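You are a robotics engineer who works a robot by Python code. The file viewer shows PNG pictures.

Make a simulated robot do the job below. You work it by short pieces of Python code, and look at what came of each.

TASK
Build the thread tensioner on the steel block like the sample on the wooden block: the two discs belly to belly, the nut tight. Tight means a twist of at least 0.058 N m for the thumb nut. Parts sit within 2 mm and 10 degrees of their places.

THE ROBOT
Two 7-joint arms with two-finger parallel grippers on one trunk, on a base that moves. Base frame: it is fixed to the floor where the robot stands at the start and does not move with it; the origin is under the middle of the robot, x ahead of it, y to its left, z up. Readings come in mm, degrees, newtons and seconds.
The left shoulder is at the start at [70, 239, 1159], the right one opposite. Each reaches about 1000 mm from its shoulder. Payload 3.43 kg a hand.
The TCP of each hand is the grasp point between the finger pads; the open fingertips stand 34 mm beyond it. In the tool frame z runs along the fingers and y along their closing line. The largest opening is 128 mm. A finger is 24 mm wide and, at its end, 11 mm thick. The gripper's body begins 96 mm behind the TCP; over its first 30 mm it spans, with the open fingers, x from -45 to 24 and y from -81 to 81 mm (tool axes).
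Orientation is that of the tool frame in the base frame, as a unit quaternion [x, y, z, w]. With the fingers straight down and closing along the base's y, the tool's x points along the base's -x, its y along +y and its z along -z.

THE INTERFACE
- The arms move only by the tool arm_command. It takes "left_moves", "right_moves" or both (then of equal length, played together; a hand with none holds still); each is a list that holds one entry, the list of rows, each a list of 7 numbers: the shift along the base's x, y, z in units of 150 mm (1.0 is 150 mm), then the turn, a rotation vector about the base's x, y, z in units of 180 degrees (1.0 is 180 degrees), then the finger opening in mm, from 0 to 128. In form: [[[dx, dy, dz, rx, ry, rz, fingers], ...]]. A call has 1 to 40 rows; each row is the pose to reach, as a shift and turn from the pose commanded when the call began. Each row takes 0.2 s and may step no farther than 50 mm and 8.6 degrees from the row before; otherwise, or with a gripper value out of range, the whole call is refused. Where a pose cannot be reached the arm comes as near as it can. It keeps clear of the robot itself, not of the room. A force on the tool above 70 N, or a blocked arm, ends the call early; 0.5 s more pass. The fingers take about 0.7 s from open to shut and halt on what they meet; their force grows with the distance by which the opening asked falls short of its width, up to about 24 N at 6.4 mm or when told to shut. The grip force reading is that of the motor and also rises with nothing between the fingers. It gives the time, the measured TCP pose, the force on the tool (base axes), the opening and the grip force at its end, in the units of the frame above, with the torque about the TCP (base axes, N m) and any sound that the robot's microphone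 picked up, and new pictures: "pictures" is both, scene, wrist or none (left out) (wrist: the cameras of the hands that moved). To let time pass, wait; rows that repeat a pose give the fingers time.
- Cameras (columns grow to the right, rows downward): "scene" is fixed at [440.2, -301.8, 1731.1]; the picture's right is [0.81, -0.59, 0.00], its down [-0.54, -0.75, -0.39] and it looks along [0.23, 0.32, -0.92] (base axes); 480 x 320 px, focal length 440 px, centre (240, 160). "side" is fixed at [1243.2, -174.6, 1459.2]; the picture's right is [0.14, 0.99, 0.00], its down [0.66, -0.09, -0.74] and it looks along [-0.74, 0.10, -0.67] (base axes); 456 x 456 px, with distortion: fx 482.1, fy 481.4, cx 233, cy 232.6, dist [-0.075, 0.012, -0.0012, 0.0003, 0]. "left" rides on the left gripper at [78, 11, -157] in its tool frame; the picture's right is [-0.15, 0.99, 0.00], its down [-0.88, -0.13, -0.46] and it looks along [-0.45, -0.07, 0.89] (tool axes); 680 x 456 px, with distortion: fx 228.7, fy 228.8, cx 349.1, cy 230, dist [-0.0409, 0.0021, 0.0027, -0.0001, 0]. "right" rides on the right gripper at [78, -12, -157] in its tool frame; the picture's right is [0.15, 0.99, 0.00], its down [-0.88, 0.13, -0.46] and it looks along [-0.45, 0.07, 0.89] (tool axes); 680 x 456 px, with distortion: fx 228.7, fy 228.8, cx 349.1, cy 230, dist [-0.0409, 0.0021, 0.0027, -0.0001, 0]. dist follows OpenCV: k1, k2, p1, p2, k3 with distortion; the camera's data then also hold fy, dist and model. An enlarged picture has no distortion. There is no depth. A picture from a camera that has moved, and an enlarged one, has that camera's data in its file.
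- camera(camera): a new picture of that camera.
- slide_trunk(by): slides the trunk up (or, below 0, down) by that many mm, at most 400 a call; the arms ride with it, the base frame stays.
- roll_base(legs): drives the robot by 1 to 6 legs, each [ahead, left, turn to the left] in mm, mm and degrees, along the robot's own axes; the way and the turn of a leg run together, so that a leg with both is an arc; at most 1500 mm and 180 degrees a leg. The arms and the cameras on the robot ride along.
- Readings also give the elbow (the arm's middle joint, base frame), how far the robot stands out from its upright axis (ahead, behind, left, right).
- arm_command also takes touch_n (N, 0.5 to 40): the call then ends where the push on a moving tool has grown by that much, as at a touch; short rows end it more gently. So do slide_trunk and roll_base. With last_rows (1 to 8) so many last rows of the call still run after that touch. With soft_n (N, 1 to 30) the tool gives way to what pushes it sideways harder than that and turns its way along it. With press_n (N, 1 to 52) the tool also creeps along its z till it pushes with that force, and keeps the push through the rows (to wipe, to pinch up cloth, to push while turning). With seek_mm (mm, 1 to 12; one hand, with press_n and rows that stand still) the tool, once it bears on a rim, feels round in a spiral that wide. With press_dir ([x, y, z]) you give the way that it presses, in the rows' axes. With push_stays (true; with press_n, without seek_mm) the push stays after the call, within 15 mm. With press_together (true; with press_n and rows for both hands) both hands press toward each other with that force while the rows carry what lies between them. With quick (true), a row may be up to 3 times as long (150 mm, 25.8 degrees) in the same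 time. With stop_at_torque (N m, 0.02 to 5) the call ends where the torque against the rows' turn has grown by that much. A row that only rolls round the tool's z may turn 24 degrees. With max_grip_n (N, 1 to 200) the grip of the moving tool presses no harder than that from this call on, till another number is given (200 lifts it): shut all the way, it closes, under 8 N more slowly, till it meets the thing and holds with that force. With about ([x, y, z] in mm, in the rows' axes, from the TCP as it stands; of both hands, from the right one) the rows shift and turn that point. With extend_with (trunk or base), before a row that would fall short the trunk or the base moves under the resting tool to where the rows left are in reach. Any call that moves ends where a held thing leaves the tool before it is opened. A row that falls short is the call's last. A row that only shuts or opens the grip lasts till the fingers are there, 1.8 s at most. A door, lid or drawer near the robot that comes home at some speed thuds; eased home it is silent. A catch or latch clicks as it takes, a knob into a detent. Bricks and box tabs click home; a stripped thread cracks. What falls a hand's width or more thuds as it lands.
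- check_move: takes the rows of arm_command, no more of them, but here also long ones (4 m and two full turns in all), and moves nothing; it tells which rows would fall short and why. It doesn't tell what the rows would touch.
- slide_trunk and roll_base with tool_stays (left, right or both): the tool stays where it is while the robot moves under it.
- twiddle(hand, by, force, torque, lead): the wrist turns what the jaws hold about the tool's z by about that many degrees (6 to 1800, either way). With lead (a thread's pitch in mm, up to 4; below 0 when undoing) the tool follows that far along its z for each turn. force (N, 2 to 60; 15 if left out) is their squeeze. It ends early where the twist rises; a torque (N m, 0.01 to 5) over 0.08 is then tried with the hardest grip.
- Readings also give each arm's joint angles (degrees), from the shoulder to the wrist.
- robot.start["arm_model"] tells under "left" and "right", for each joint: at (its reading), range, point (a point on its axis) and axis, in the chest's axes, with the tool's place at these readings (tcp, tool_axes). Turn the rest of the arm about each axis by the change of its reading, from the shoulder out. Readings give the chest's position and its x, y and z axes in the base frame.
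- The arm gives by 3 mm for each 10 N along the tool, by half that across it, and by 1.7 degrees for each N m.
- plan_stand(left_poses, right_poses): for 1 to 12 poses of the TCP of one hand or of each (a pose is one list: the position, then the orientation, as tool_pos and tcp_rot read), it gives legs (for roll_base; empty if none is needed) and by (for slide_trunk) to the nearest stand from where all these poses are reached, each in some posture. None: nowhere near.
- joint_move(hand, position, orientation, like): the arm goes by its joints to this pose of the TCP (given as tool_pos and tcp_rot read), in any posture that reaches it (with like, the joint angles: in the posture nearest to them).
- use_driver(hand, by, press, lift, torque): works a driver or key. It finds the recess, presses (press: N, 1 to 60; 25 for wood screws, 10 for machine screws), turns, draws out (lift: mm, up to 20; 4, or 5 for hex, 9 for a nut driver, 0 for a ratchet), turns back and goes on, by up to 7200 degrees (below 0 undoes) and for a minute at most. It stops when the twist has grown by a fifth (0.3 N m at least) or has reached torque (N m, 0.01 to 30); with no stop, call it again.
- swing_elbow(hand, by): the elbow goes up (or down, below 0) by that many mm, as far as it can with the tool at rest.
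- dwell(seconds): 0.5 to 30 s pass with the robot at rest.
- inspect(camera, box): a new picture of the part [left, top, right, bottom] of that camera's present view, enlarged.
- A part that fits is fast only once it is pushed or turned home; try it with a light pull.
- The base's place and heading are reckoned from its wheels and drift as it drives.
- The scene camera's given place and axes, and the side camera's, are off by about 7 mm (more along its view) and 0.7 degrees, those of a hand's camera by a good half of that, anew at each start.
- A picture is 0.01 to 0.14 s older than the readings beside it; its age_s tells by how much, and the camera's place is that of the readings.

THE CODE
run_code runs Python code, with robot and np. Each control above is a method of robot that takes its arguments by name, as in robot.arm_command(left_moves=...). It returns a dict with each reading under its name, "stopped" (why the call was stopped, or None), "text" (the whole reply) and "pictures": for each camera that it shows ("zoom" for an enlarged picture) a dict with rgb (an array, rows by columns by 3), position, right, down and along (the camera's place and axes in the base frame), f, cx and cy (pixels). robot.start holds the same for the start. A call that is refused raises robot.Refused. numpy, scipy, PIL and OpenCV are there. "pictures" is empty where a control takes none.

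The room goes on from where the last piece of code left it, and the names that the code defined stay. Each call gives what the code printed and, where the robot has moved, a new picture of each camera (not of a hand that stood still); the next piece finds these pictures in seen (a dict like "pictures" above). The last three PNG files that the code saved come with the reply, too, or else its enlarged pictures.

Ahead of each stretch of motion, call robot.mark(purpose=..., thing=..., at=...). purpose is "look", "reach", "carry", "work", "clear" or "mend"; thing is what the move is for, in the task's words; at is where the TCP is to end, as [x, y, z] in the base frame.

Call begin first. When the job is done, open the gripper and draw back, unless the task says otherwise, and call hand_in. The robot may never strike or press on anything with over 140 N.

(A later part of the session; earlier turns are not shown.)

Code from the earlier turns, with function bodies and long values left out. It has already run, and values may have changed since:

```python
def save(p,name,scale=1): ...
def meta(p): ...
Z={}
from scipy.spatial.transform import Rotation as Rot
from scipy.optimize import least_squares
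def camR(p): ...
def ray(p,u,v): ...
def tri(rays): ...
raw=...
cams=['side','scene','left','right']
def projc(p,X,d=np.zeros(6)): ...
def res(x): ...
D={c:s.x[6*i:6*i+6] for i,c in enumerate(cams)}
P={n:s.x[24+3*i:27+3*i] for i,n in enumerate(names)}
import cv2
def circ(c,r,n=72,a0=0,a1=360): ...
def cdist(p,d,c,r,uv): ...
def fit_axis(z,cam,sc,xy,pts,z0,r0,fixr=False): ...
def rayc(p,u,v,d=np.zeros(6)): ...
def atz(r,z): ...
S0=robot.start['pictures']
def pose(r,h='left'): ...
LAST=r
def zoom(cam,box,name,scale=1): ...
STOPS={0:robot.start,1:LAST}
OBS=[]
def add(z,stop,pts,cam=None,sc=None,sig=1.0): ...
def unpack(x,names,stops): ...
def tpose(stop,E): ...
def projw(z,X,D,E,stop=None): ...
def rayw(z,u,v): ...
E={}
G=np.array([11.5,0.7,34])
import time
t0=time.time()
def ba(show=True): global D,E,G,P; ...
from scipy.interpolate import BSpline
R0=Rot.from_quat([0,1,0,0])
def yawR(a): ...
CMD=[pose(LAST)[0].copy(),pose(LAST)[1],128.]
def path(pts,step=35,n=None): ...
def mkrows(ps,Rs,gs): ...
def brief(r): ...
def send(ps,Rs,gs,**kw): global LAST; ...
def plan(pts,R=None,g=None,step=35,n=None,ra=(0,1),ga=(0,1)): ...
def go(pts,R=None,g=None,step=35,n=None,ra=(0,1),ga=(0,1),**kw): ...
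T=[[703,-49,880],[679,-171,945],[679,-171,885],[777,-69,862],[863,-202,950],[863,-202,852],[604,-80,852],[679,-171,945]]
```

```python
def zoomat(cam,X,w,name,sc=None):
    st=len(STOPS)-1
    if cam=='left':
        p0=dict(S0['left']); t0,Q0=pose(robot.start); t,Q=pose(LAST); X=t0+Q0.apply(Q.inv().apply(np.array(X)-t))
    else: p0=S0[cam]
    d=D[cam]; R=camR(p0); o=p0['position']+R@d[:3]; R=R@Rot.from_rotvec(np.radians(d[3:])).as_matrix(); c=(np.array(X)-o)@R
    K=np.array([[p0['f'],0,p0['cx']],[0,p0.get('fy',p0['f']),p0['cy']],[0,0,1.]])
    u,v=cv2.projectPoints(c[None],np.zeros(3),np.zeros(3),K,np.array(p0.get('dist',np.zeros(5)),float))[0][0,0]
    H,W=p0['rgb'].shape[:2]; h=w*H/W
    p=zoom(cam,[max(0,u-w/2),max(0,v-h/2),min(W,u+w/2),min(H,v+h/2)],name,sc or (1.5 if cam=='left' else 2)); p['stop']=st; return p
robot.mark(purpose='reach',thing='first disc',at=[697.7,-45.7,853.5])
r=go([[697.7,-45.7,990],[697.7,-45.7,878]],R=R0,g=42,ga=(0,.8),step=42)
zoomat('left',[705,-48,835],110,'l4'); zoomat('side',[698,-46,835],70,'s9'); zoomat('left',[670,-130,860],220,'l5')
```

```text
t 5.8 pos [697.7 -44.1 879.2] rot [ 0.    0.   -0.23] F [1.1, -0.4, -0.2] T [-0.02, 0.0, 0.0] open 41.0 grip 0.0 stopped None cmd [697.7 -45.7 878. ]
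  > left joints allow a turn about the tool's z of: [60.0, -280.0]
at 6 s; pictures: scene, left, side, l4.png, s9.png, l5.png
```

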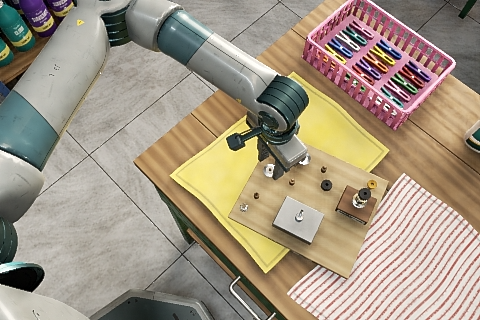

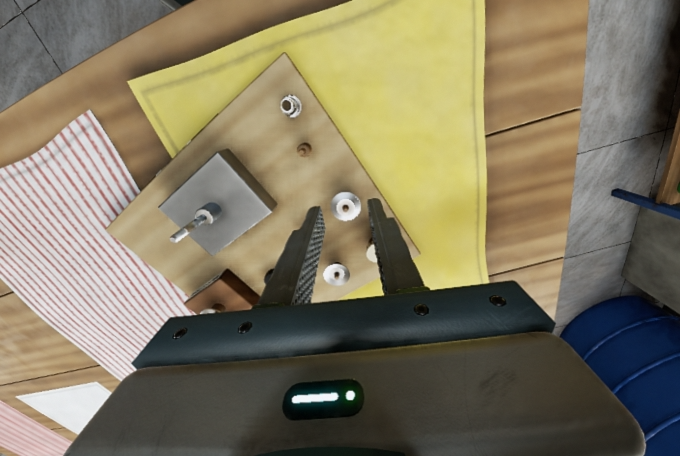

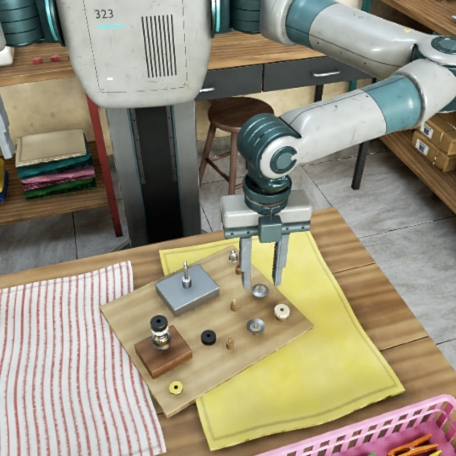

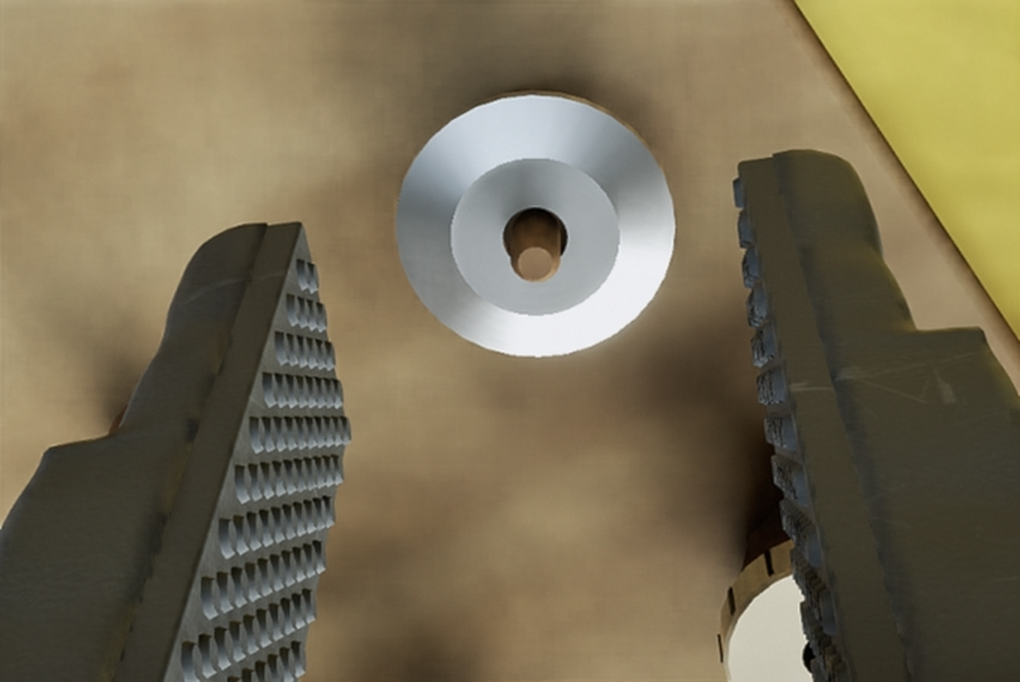

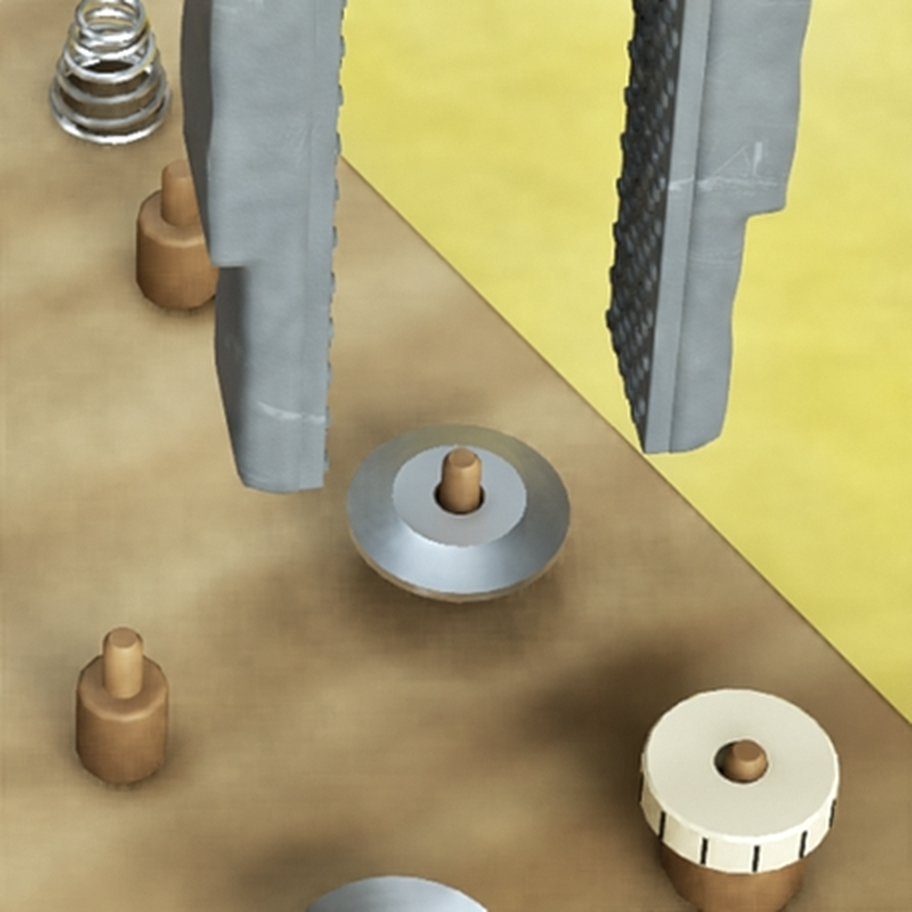

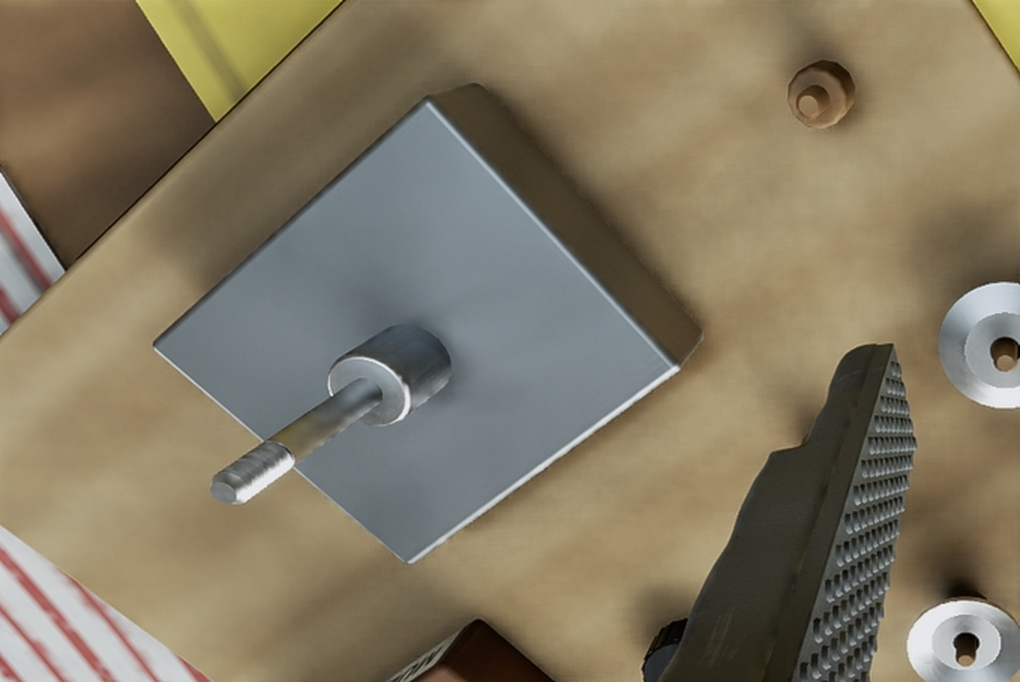

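```python
add('l4',2,{'pA':(534,263),(1,-1):(302,222),(1,1):(738,162)},sig=1.3)
add('s9',2,{'pA':(461,457),(-1,-1):(322,488),(-1,1):(643,453),'p2':(122,637),'pD':(747,751)})
add('l5',2,{'post':(224,492),'p1':(809,106),'pA':(1005,360),'pB':(966,658),'k1':(427,98),'k2':(679,370),'k3':(410,563),'k4':(152,346)})
ba()
cA=tri([rayw('s3',363,169),rayw('c3',244,414),rayw('l2',739,516),rayw('l4',535,237)]);print(cA)
print('A rim top',fit_axis('s3','side',2,cA[0],[(260,182),(465,184),(362,103),(362,260)],828,15))
print('A rim bottom',fit_axis('s3','side',2,cA[0],[(362,267),(340,265)],828,15,True))
print('collar',tri([rayw('s4',271,390),rayw('c4',691,336),rayw('l2',272,506),rayw('l5',369,390)]))
```

```text
cost 47.868899201516165 n 99
{'side': array([ 1.7 , -1.77,  3.99, -0.16,  0.42,  0.07]), 'scene': array([-7.2 ,  4.69, -0.07,  0.37, -0.08, -0.18]), 'left': array([ 0.94, -4.49, -1.39, -0.05,  0.25,  0.02]), 'right': array([ 1.65, -5.42,  3.63, -0.19,  0.13, -0.07])} [11.64  0.87 33.95]
{0: array([-3.58,  3.41,  0.85, -0.05, -0.06,  0.23]), 1: array([ 0.08,  0.22, -0.28,  0.04,  0.04, -0.07]), 2: array([-0.04, -0.25, -0.01, -0.04, -0.02, -0.  ])}
bc1 [562.42 -73.2  810.39]
k1 [ 627.93 -145.22  833.02]
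k2 [ 689.05 -114.44  833.62]
k3 [ 728.31 -193.27  833.2 ]
k4 [ 667.09 -223.64  833.86]
nut [ 779.6  -143.32  823.06]
p1 [639.78 -72.98 834.25]
p2 [722.37 -93.2  834.75]
p3 [ 798.29 -110.98  834.45]
pA [697.84 -43.94 834.28]
pB [775.98 -66.26 834.44]
pD [751.51 -17.33 834.37]
post [ 677.57 -168.93  892.91]
snut [ 799.9  -215.38  899.18]
spr [602.56 -77.3  829.11]
wash [ 862.66 -200.1   819.71]
out f4 (1, 1) [-0.56 -2.51]
out l4 (1, -1) [-2.45  0.2 ]
(array([697.95, -44.  , 826.99]), [np.float64(0.08449111247884988), np.float64(0.3093417520772581), np.float64(0.25557738943386477), np.float64(0.14797114796203928)])
A rim top (array([824.46,  15.04]), np.float64(0.5457939453603249))
A rim bottom (array([822.68,  15.  ]), np.float64(0.11008728245913124))
collar (array([ 677.91, -169.2 ,  851.25]), [np.float64(0.23925087300115933), np.float64(0.105091826601528), np.float64(0.18169696071653327), np.float64(0.05387097629400555)])
at 6 s; pictures: none, as the robot has not moved
```

```python
def off(): return pose(LAST)[0]-CMD[0]
def grip(g,n=1,**kw): return send([CMD[0].copy()]*n,[CMD[1]]*n,[g]*n,**kw)
r=go([np.array([697.95,-43.9,852.7])-off()],n=4)
r=grip(0,max_grip_n=18)
zoomat('left',[698,-44,827],90,'l6'); zoomat('side',[698,-44,830],50,'s10')
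```

```text
t 6.9 pos [696.8 -42.8 852.5] rot [ 0.11  0.   -0.23] F [0.4, -0.3, -0.2] T [0.0, 0.0, -0.02] open 41.0 grip 0.0 stopped None cmd [697.95 -45.5  851.5 ]
  > left joints allow a turn about the tool's z of: [60.0, -280.0]
t 7.8 pos [696.8 -42.9 852.4] rot [ 0.    0.23 -0.23] F [-0.7, -1.5, -0.2] T [-0.03, 0.03, -0.01] open 28.6 grip 16.6 stopped None cmd [697.95 -45.5  851.5 ]
  > left joints allow a turn about the tool's z of: [60.0, -280.0]
at 8 s; pictures: scene, left, side, l6.png, s10.png
```

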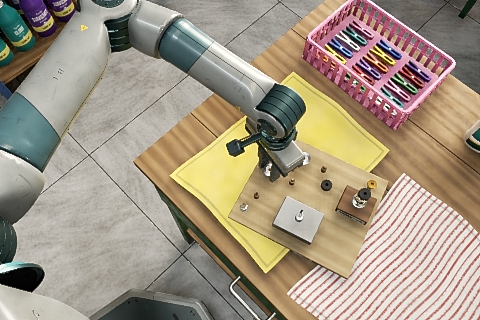

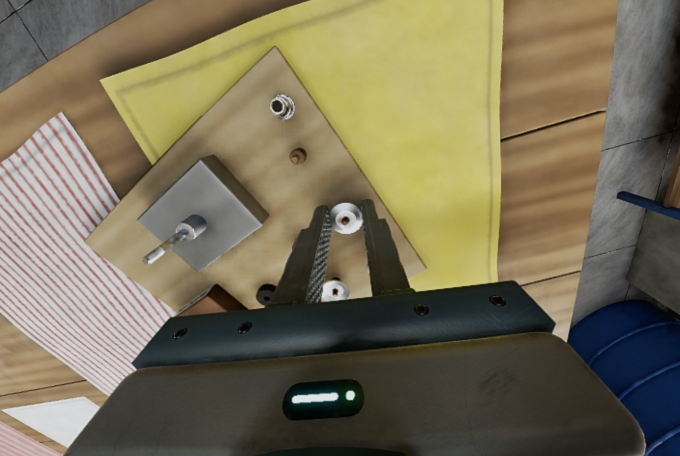

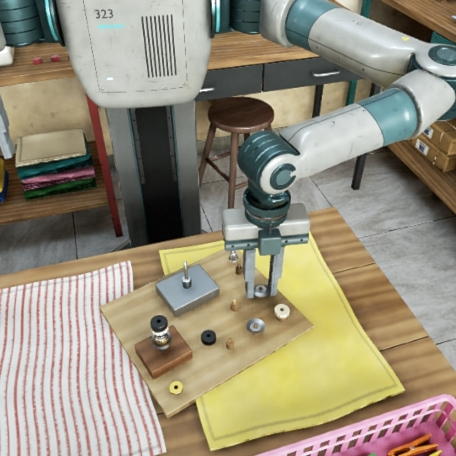

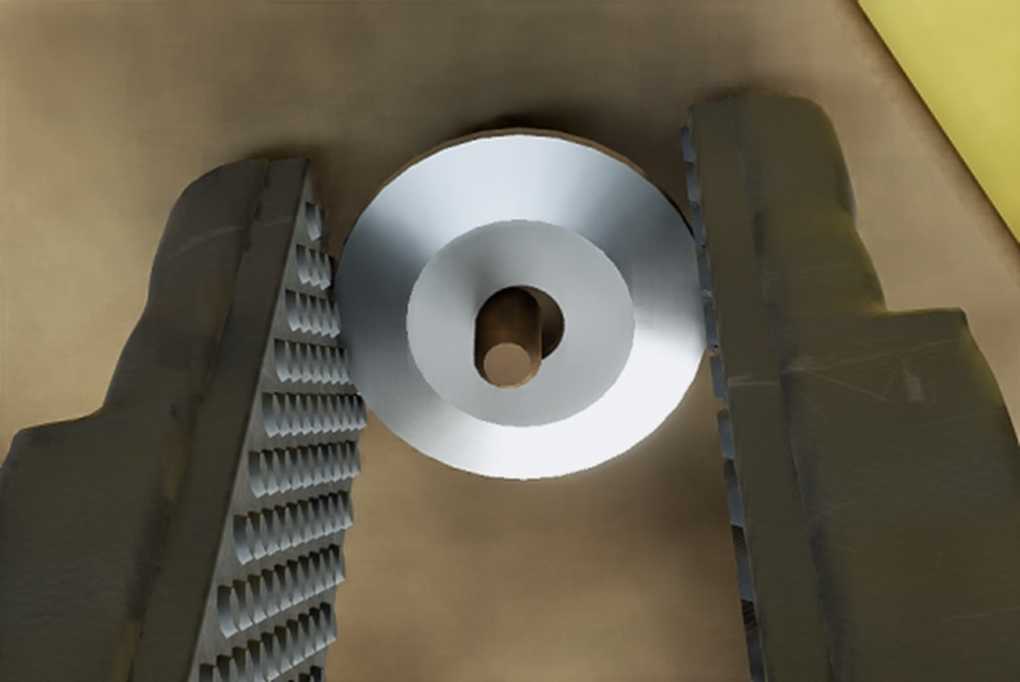

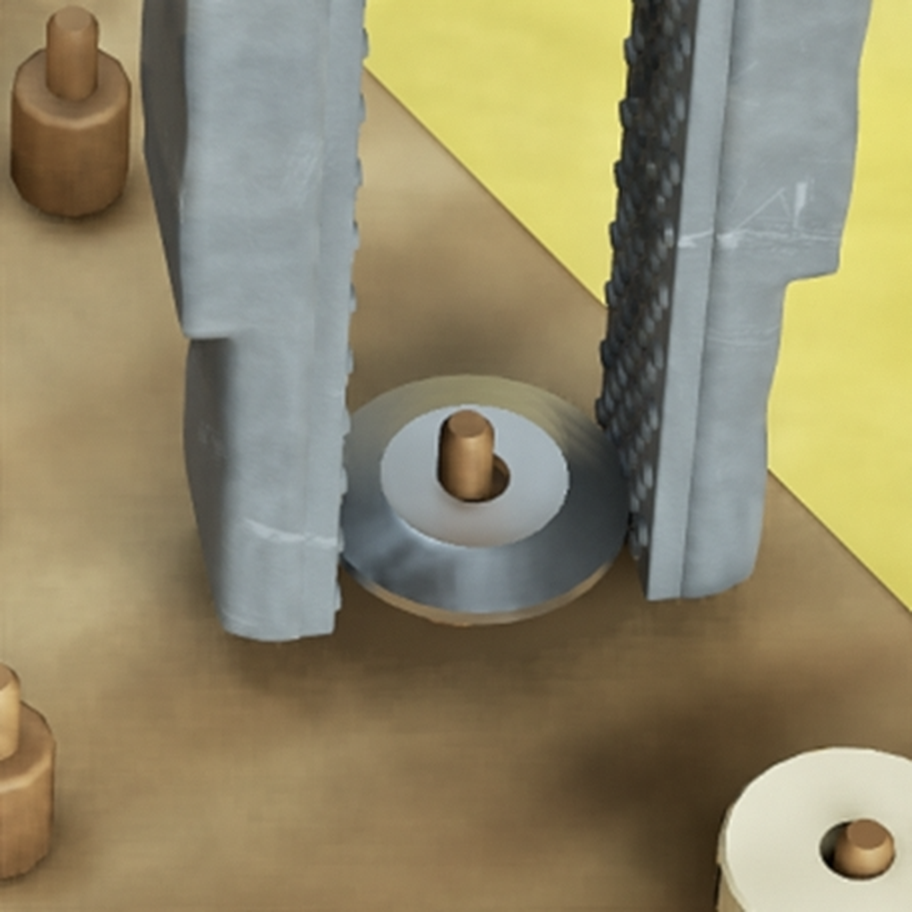

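```python
st=len(STOPS)-1
add('l6',st,{'pA':(506,364),(1,-1):(308,158),(1,1):(688,108)},sig=1.5)
add('s10',st,{'pA':(467,423),(-1,-1):(333,633),(-1,1):(647,600)},sig=1.5)
ba(False)
def intool(X):
    t,R=tpose(len(STOPS)-1,E); return R.inv().apply(np.array(X)-t)
c=tri([rayw('l6',520,323),rayw('s10',475,476)]); print(c,intool(c[0]),P['post'])
h=R0.apply(intool(c[0]))
tg=np.r_[P['post'][:2]-h[:2],925]
robot.mark(purpose='carry',thing='first disc',at=[float(tg[0]),float(tg[1]),878])
a=CMD[0].copy()
r=go([a+[0,-.5,30],a+[0,-.5,110],[tg[0],tg[1]-1,975],tg+[0,-1,-1]],step=32)
zoomat('left',P['post']+[-3,0,0],110,'l7'); zoomat('side',P['post']+[0,0,-5],60,'s11')
```

```text
(array([697.53, -42.91, 826.27]), [np.float64(0.13713235659554146), np.float64(0.13713235659549594)]) [-0.43 -0.09 26.37] [ 677.32 -169.17  892.75]
t 10.7 pos [ 674.8 -170.4  927.4] rot [ 0.    0.11 -0.23] F [0.1, 0.8, -0.2] T [0.03, -0.01, -0.02] open 28.5 grip 16.0 stopped None cmd [ 676.89 -170.08  924.  ]
  > left joints allow a turn about the tool's z of: [70.0, -270.0]
at 11 s; pictures: scene, left, side, l7.png, s11.png
```

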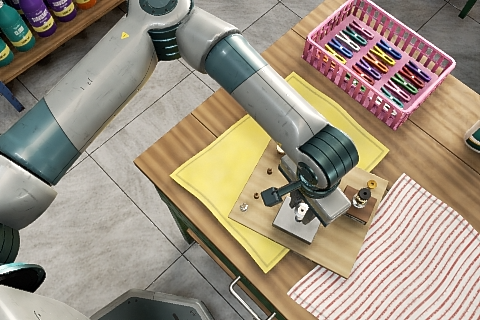

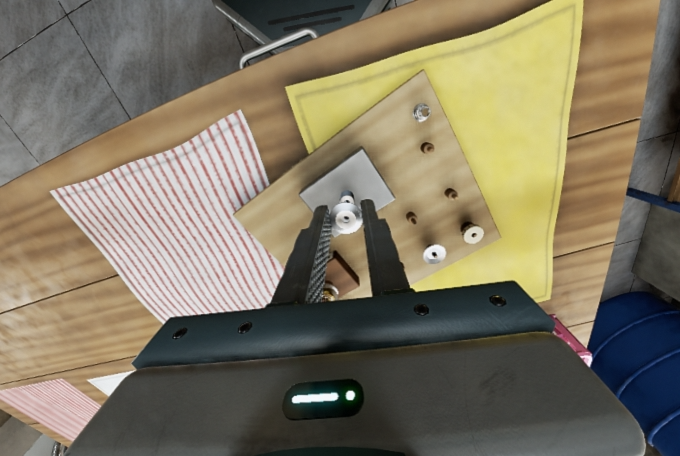

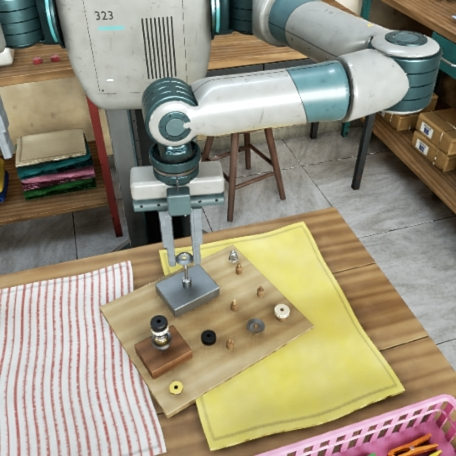

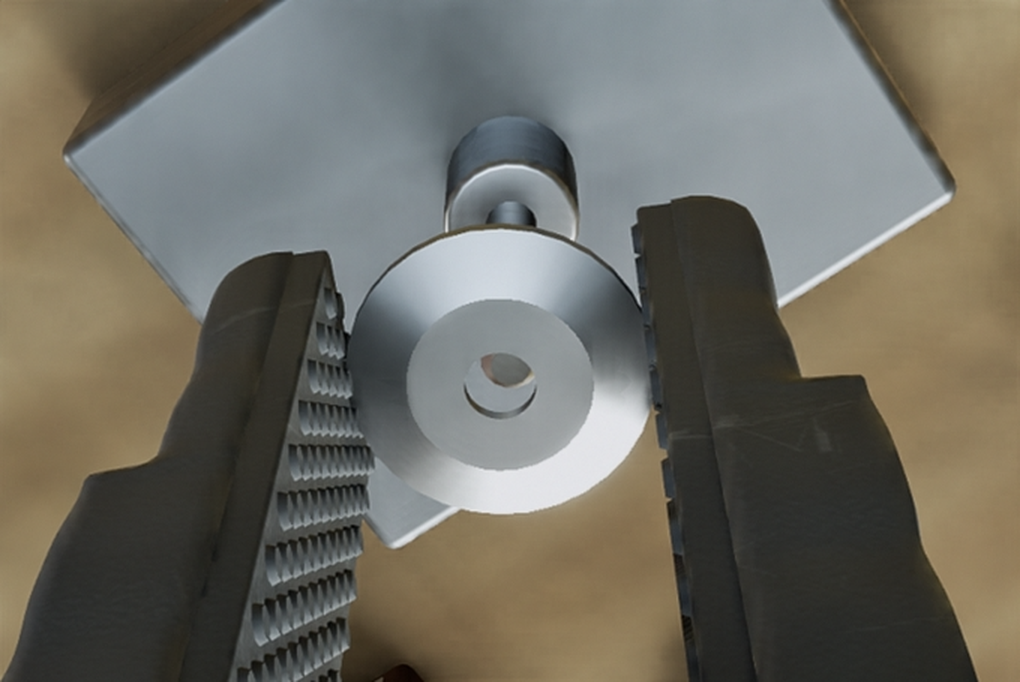

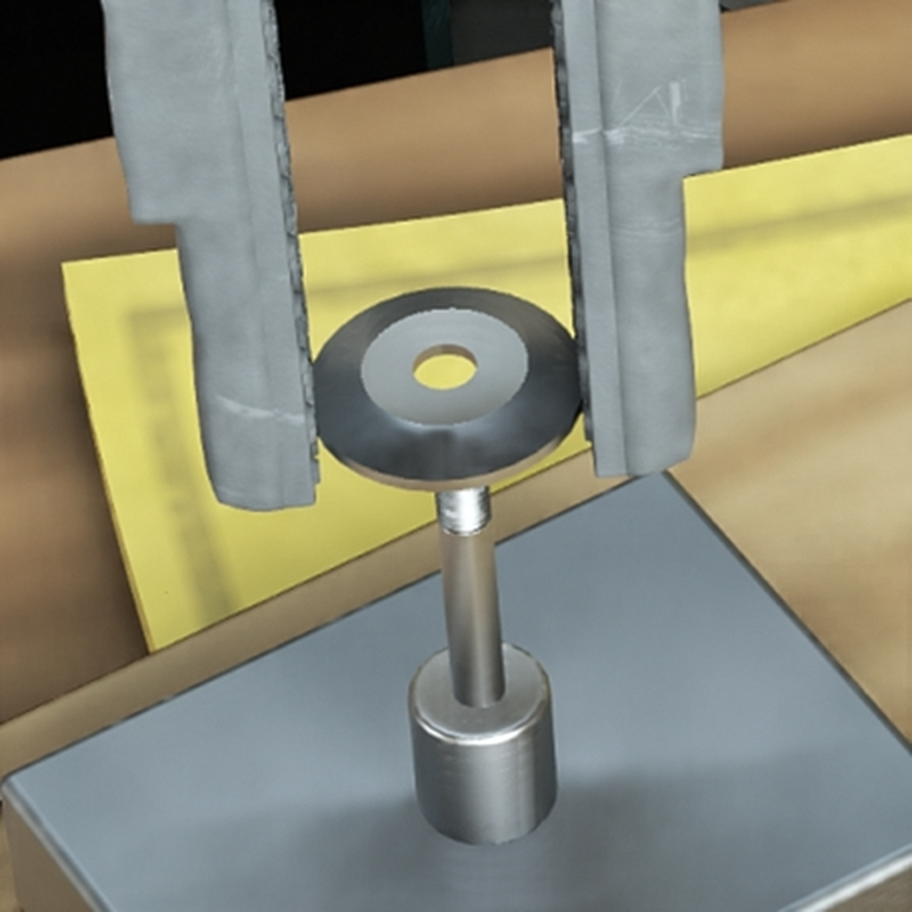

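```python
st=len(STOPS)-1
add('l7',st,{'post':(508,366),(1,-1):(328,250),(1,1):(637,208),'k2':(955,190),'k3':(394,549),'k4':(62,153)},sig=1.3)
add('s11',st,{(-1,-1):(314,503),(-1,1):(595,477)},sig=1.3)
ba(False); print(E,D)
c=tri([rayw('l7',500,385),rayw('s11',445,366)]); print(c,intool(c[0]),P['post'],P['post']-c[0])
print('collar',tri([rayw('s4',271,390),rayw('c4',691,336),rayw('l2',272,506),rayw('l5',369,390),rayw('s11',480,693)]))
zoomat('left',c[0],40,'l8'); zoomat('scene',c[0],50,'c6')
```

```text
{0: array([-3.97,  3.74,  0.88, -0.05, -0.06,  0.23]), 1: array([ 0.04,  0.12, -0.23,  0.02,  0.05, -0.05]), 2: array([-0.56, -0.39, -0.29, -0.03,  0.02, -0.02]), 4: array([ 0.3 ,  0.01,  0.21, -0.  , -0.01, -0.  ]), 5: array([ 0.25,  0.24, -0.  ,  0.01, -0.04, -0.02])} {'side': array([ 2.01, -1.44,  2.49, -0.12,  0.37,  0.1 ]), 'scene': array([-7.24,  4.43, -1.99,  0.32, -0.1 , -0.18]), 'left': array([ 1.23, -4.08, -1.74,  0.01,  0.19,  0.01]), 'right': array([ 1.01, -5.6 ,  2.44, -0.12,  0.13, -0.08])}
(array([ 675.53, -170.01,  900.82]), [np.float64(0.009939870894205451), np.float64(0.009939870894147136)]) [-0.51  0.15 26.58] [ 677.22 -169.44  892.71] [ 1.69  0.57 -8.11]
collar (array([ 677.5 , -169.63,  850.93]), [np.float64(0.19332759012403353), np.float64(0.11715384909603839), np.float64(0.2066902880286347), np.float64(0.11416467312944194), np.float64(0.18910259186495013)])
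at 11 s; pictures: l8.png, c6.png
```

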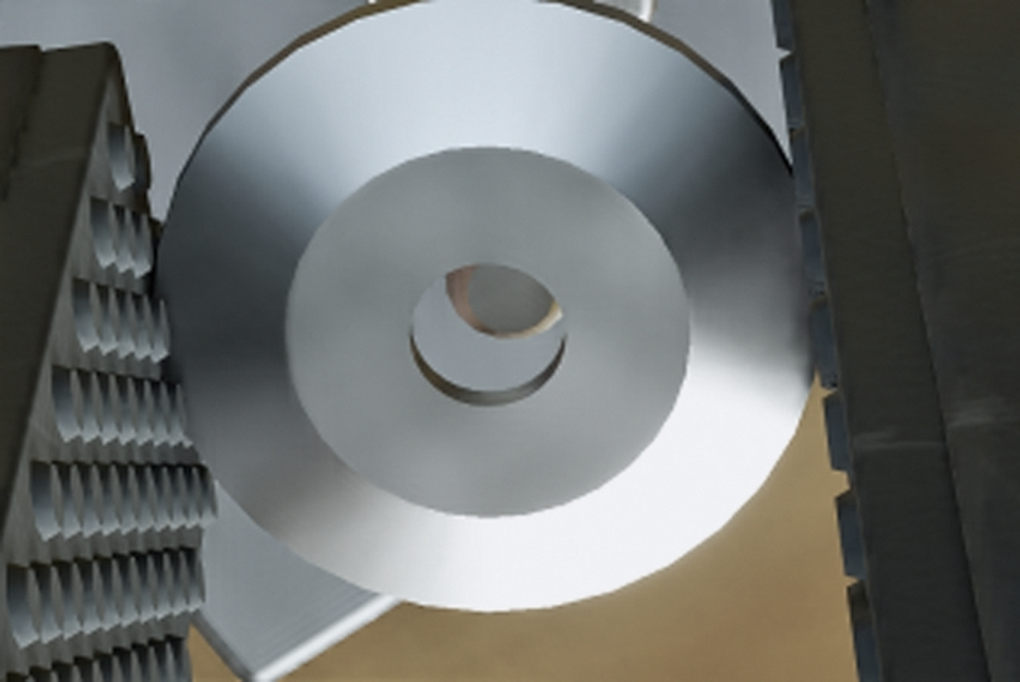

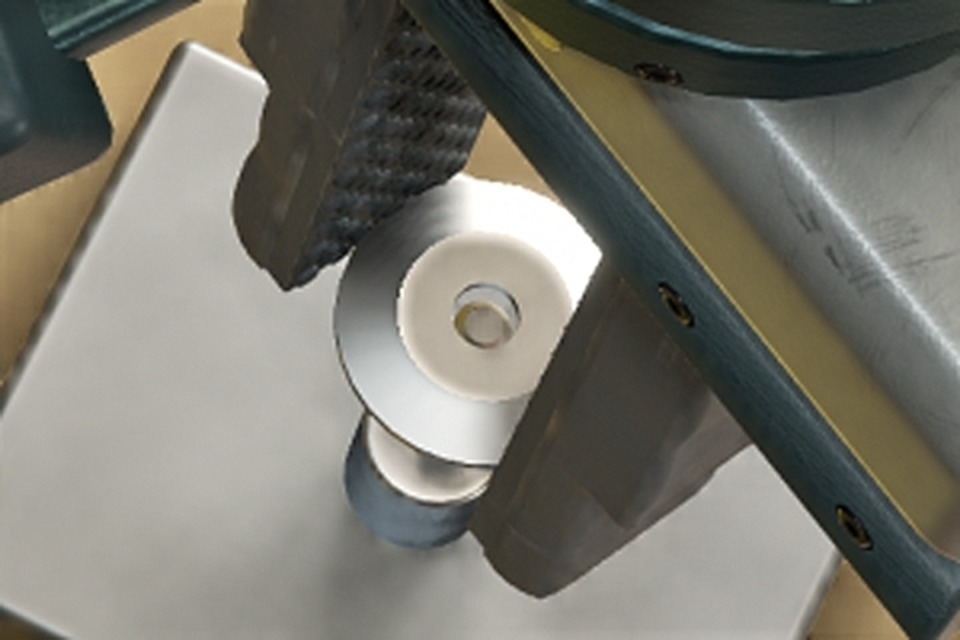

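```python
r=go([CMD[0]+[1.7,.57,-2],CMD[0]+[1.7,.57,-6]],n=3)
zoomat('left',P['post'],50,'l9'); zoomat('side',P['post'],50,'s12');zoomat('scene',P['post'],50,'c7')
```

```text
t 11.6 pos [ 677.9 -168.5  921. ] rot [ 0.    0.23 -0.23] F [0.4, -0.1, 0.3] T [0.01, 0.0, 0.02] open 28.5 grip 16.9 stopped None cmd [ 678.59 -169.51  918.  ]
  > left joints allow a turn about the tool's z of: [70.0, -270.0]
at 12 s; pictures: scene, left, side, l9.png, s12.png, c7.png
```

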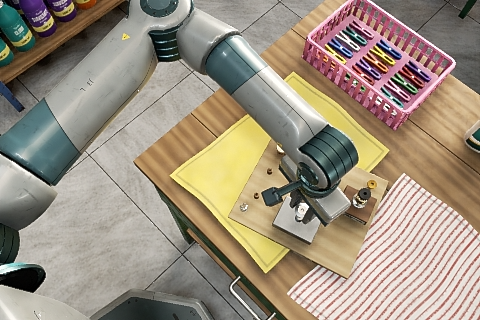

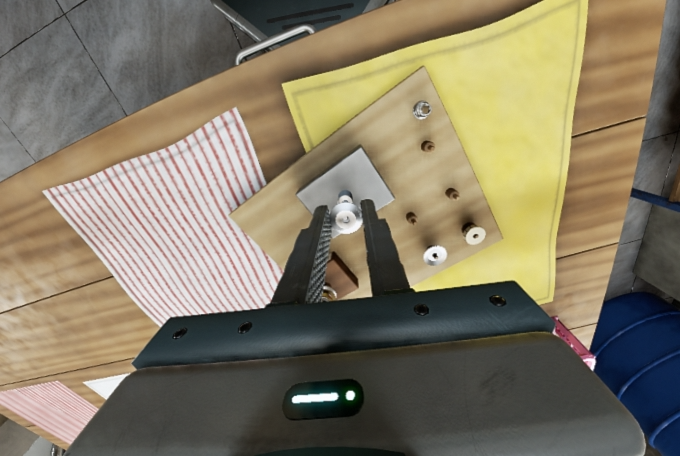

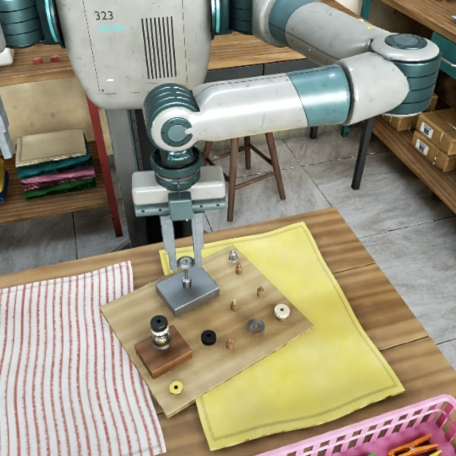

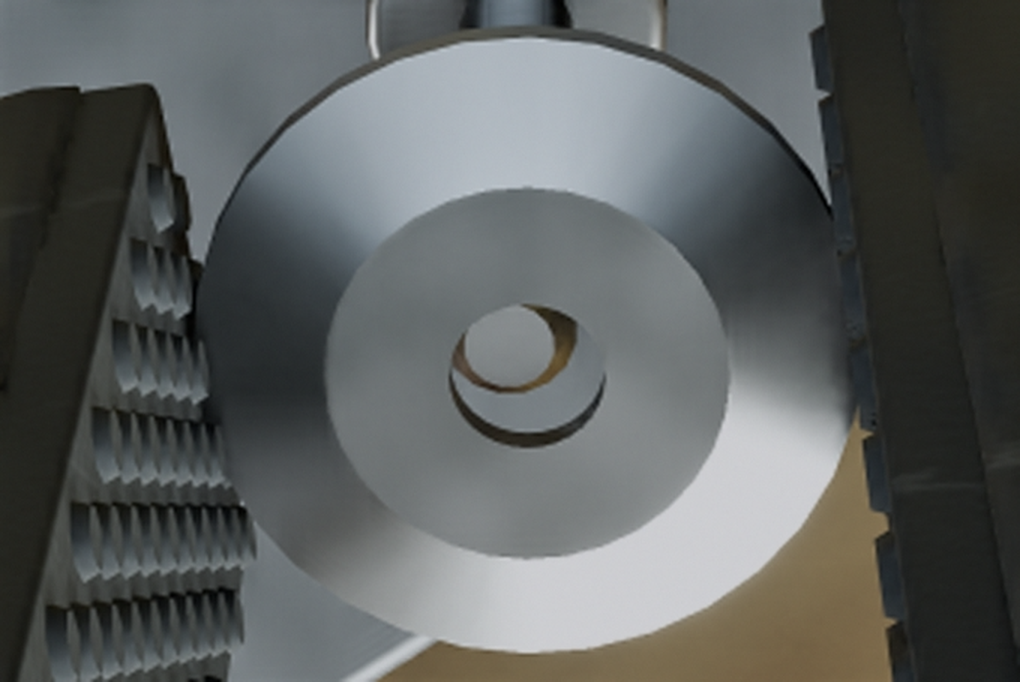

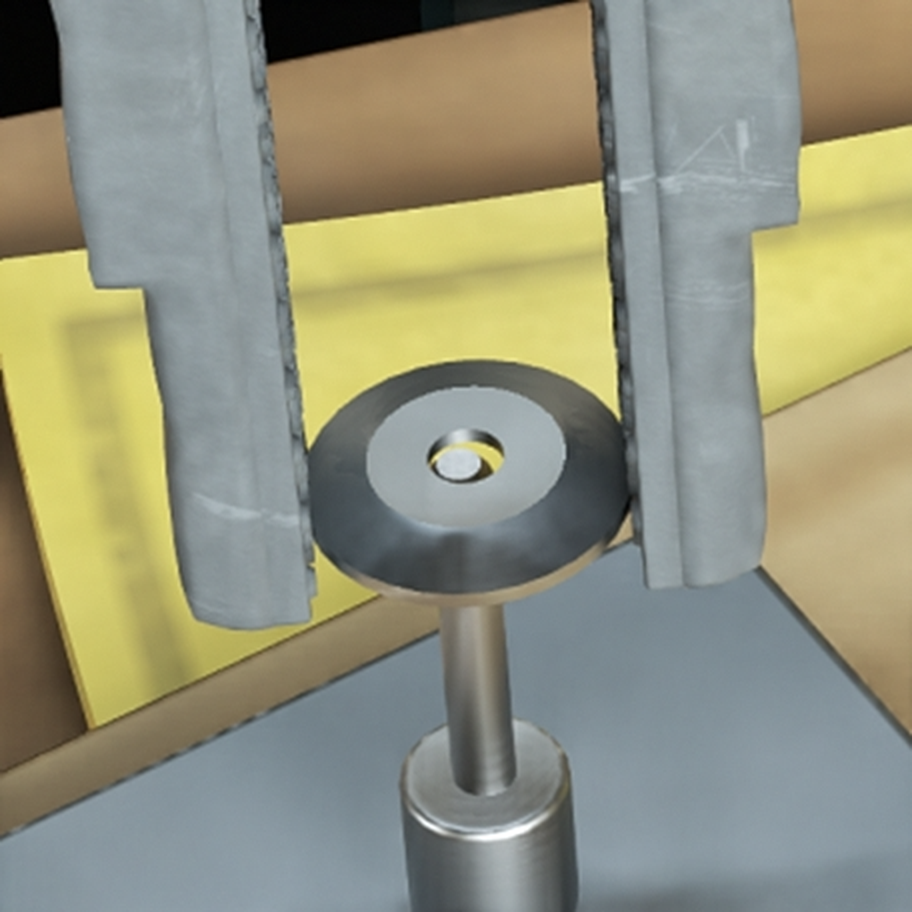

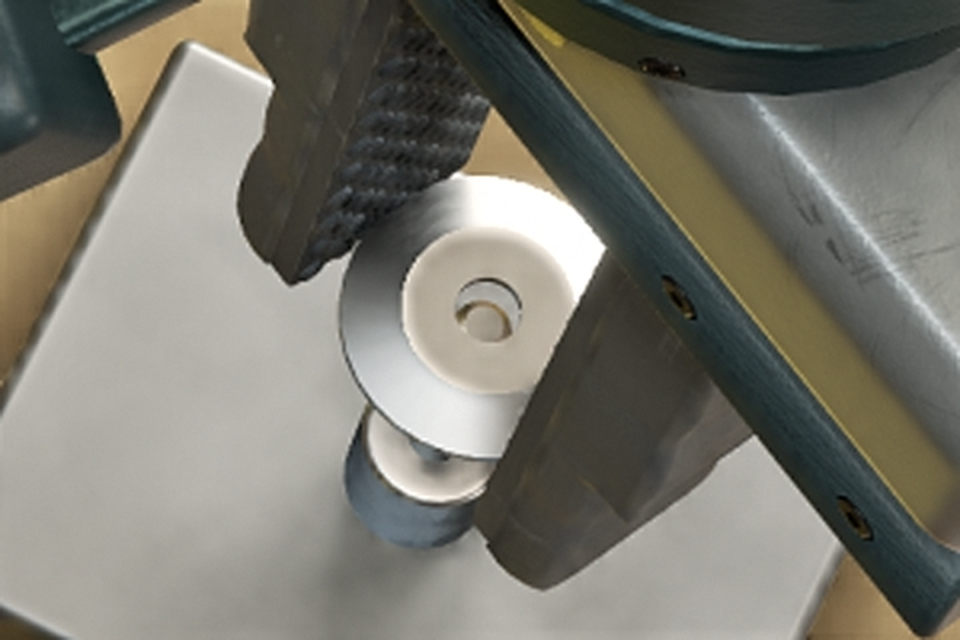

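```python
st=len(STOPS)-1
add('l9',st,{'post':(510,347),(1,-1):(153,83)},sig=2); add('s12',st,{'post':(458,463),(-1,-1):(310,622),(-1,1):(646,588)},sig=1.5); add('c7',st,{'post':(486,324),(1,1):(293,286)},sig=1.5)
ba(False)
c=tri([rayw('l9',528,374),rayw('s12',466,455),rayw('c7',488,310)]); print(c,intool(c[0]),P['post'],P['post']-c[0],E[st])
for k,v in STOPS.items(): print(k,v['left_tool_pos'],v['left_joint angles'],v['chest position'],v['chest axes'][2],v['robot x, y, heading'])
```

```text
(array([ 678.21, -168.62,  894.34]), [np.float64(0.06577144521563778), np.float64(0.1319306393125714), np.float64(0.09110788805282072)]) [-0.7  -0.03 26.36] [ 677.44 -169.37  892.86] [-0.77 -0.75 -1.48] [-0.27 -0.08 -0.3  -0.01  0.02  0.  ]
0 [651.3, 79.5, 1104.1] [99.8, 19.6, -76.4, 81.6, -83.2, 107.8, -115.9] [5.1, -0.5, 1157.2] [0.0043, -0.0009, 1.0] [0.3, -0.3, -0.2]
1 [784.4, -145.0, 1104.5] [99.8, 19.6, -76.4, 81.6, -83.1, 107.9, -115.8] [139.4, -223.9, 1158.7] [0.0041, -0.0006, 1.0] [131.8, -223.6, -0.0]
2 [697.7, -44.1, 879.2] [87.8, 39.7, -93.7, 110.9, -93.7, 85.8, -108.6] [138.8, -222.4, 1159.2] [0.004, -0.0003, 1.0] [131.8, -223.6, -0.0]
3 [696.8, -42.8, 852.5] [85.4, 39.6, -94.6, 110.5, -96.2, 84.1, -108.7] [138.8, -222.3, 1159.2] [0.004, -0.0003, 1.0] [131.8, -223.6, -0.0]
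4 [696.8, -42.9, 852.4] [85.4, 39.6, -94.6, 110.3, -96.0, 84.1, -108.9] [138.8, -222.5, 1159.2] [0.004, -0.0005, 1.0] [131.8, -223.6, -0.0]
5 [674.8, -170.4, 927.4] [92.6, 24.4, -92.0, 109.2, -88.1, 88.3, -95.3] [138.9, -222.7, 1155.7] [0.0041, -0.0009, 1.0] [131.8, -223.6, -0.0]
6 [677.9, -168.5, 921.0] [92.1, 24.5, -92.3, 108.8, -88.7, 88.0, -95.8] [138.8, -222.6, 1155.7] [0.0041, -0.0008, 1.0] [131.8, -223.6, -0.0]
at 12 s; pictures: none, as the robot has not moved
```

```python
def slide(dxy,dzs,**kw):
    a=CMD[0].copy(); ps=[a+[dxy[0],dxy[1],-d] for d in dzs]
    o=off(); r=send(ps,[CMD[1]]*len(ps),[CMD[2]]*len(ps),**kw)
    if r['stopped']: CMD[0][2]=pose(r)[0][2]-o[2]
    return r
r=slide([-.6,-.65],[1,3,6,10,15,20,25,30,35,39,41,42],touch_n=5)
X=P['post']+[0,0,-35]
zoomat('left',X,70,'l10'); zoomat('side',X,60,'s13')
```

```text
t 14.3 pos [ 678.7 -169.1  879.7] rot [ 0.    0.23 -0.23] F [-0.6, 0.2, 2.0] T [-0.01, 0.03, 0.01] open 28.5 grip 15.9 stopped None cmd [ 677.99 -170.16  876.  ]
  > left joints allow a turn about the tool's z of: [70.0, -270.0]
at 14 s; pictures: scene, left, side, l10.png, s13.png
```

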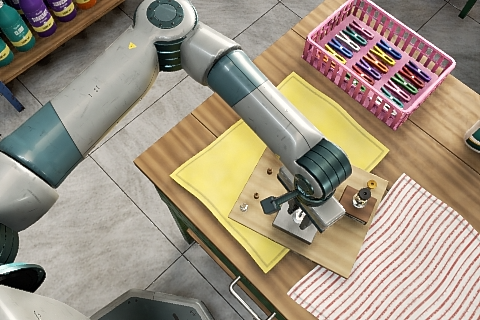

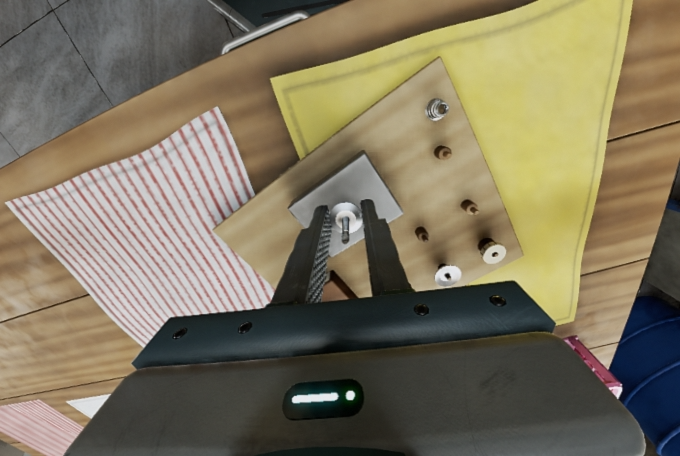

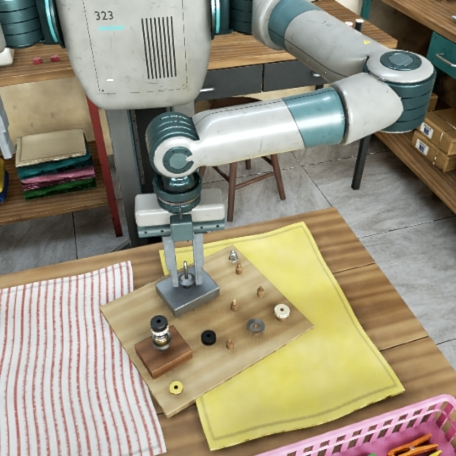

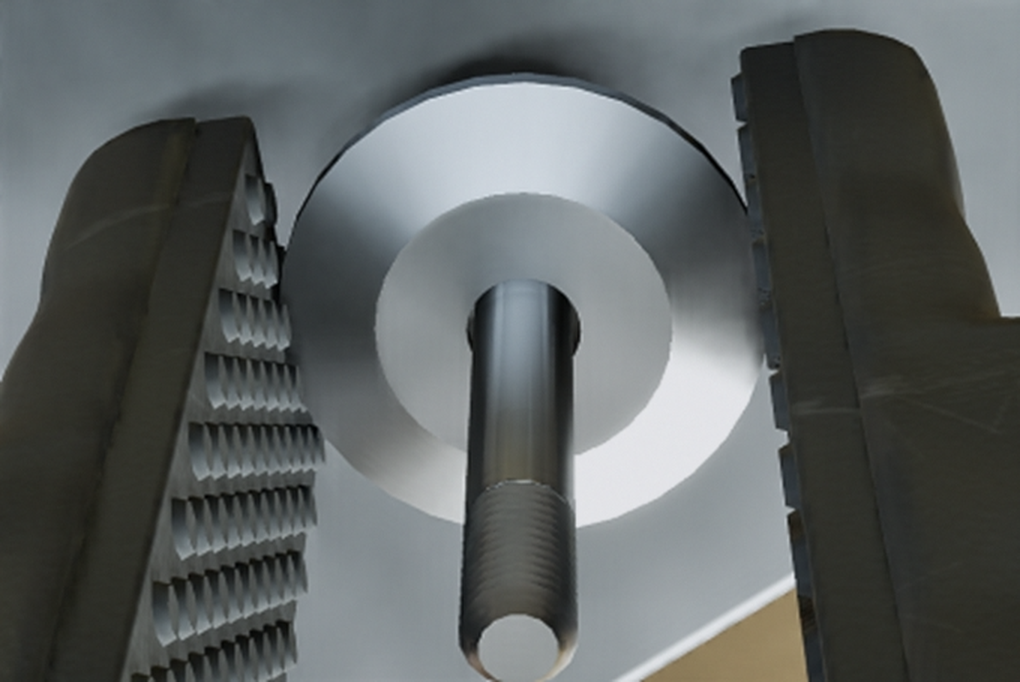

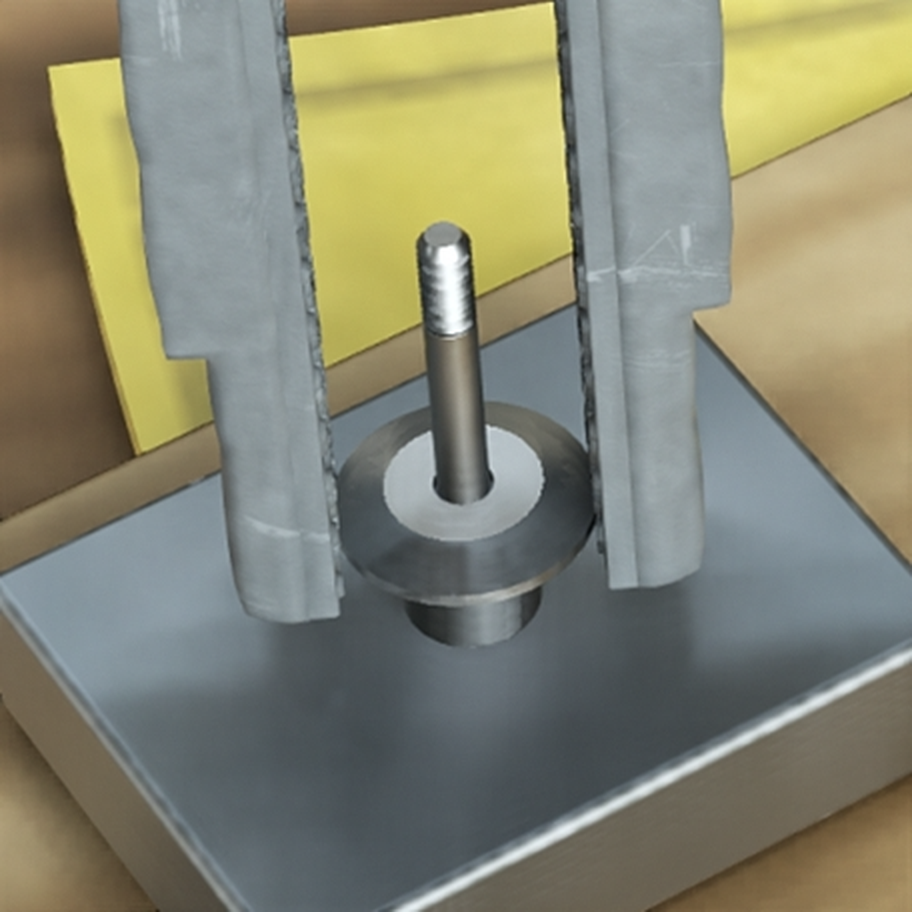

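```python
st=len(STOPS)-1
add('l10',st,{'post':(518,650),(1,-1):(250,116),(1,1):(741,49)},sig=1.7); add('s13',st,{'post':(442,235),(-1,-1):(339,615),(-1,1):(609,589)},sig=1.3); ba(False)
c=tri([rayw('l10',524,328),rayw('s13',464,481)]); print(c,intool(c[0]),P['post'])
cB=tri([rayw('s3',306,619),rayw('c3',646,278),rayw('l3',690,269)])[0]; print(cB)
print('B rim top',fit_axis('s3','side',2,cB,[(196,607),(418,609),(306,517),(306,699)],832,15))
print('B rim bottom',fit_axis('s3','side',2,cB,[(306,707)],832,15,True))
if c[0][2]<854:
    robot.mark(purpose='clear',thing='first disc',at=[678,-169,935])
    grip(40)
    robot.mark(purpose='reach',thing='second disc',at=[float(cB[0]),float(cB[1]),858.7])
    a=CMD[0].copy()
    r=go([a+[0,0,40],a+[2,0,95],[cB[0],cB[1]-1.5,950],[cB[0],cB[1]-1.5,874]],step=34)
    zoomat('left',cB+[5,0,5],110,'l11'); zoomat('side',cB+[0,0,5],70,'s14'); zoomat('side',X,60,'s15')
```

```text
(array([ 677.93, -169.53,  853.27]), [np.float64(0.12931608611322745), np.float64(0.12931608611325224)]) [ 0.33 -0.7  26.5 ] [ 677.72 -169.42  892.7 ]
[776.26 -66.63 826.65]
B rim top (array([829.33,  15.08]), np.float64(0.44025959908494317))
B rim bottom (array([827.34,  15.  ]), np.float64(2.4654711827934206e-06))
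t 14.8 pos [ 677.9 -169.   877.5] rot [ 0.11  0.23 -0.23] F [-0.8, -0.7, -0.9] T [0.0, 0.02, -0.02] open 39.7 grip 0.0 stopped None cmd [ 677.99 -170.16  876.  ]
  > left joints allow a turn about the tool's z of: [70.0, -270.0]
t 17.9 pos [776.1 -66.3 875.6] rot [ 0.11  0.23 -0.23] F [-0.3, 0.5, 0.2] T [-0.04, -0.01, -0.03] open 39.7 grip 0.1 stopped None cmd [776.26 -68.13 874.  ]
  > left joints allow a turn about the tool's z of: [50.0, -290.0]
at 18 s; pictures: scene, left, side, l11.png, s14.png, s15.png
```

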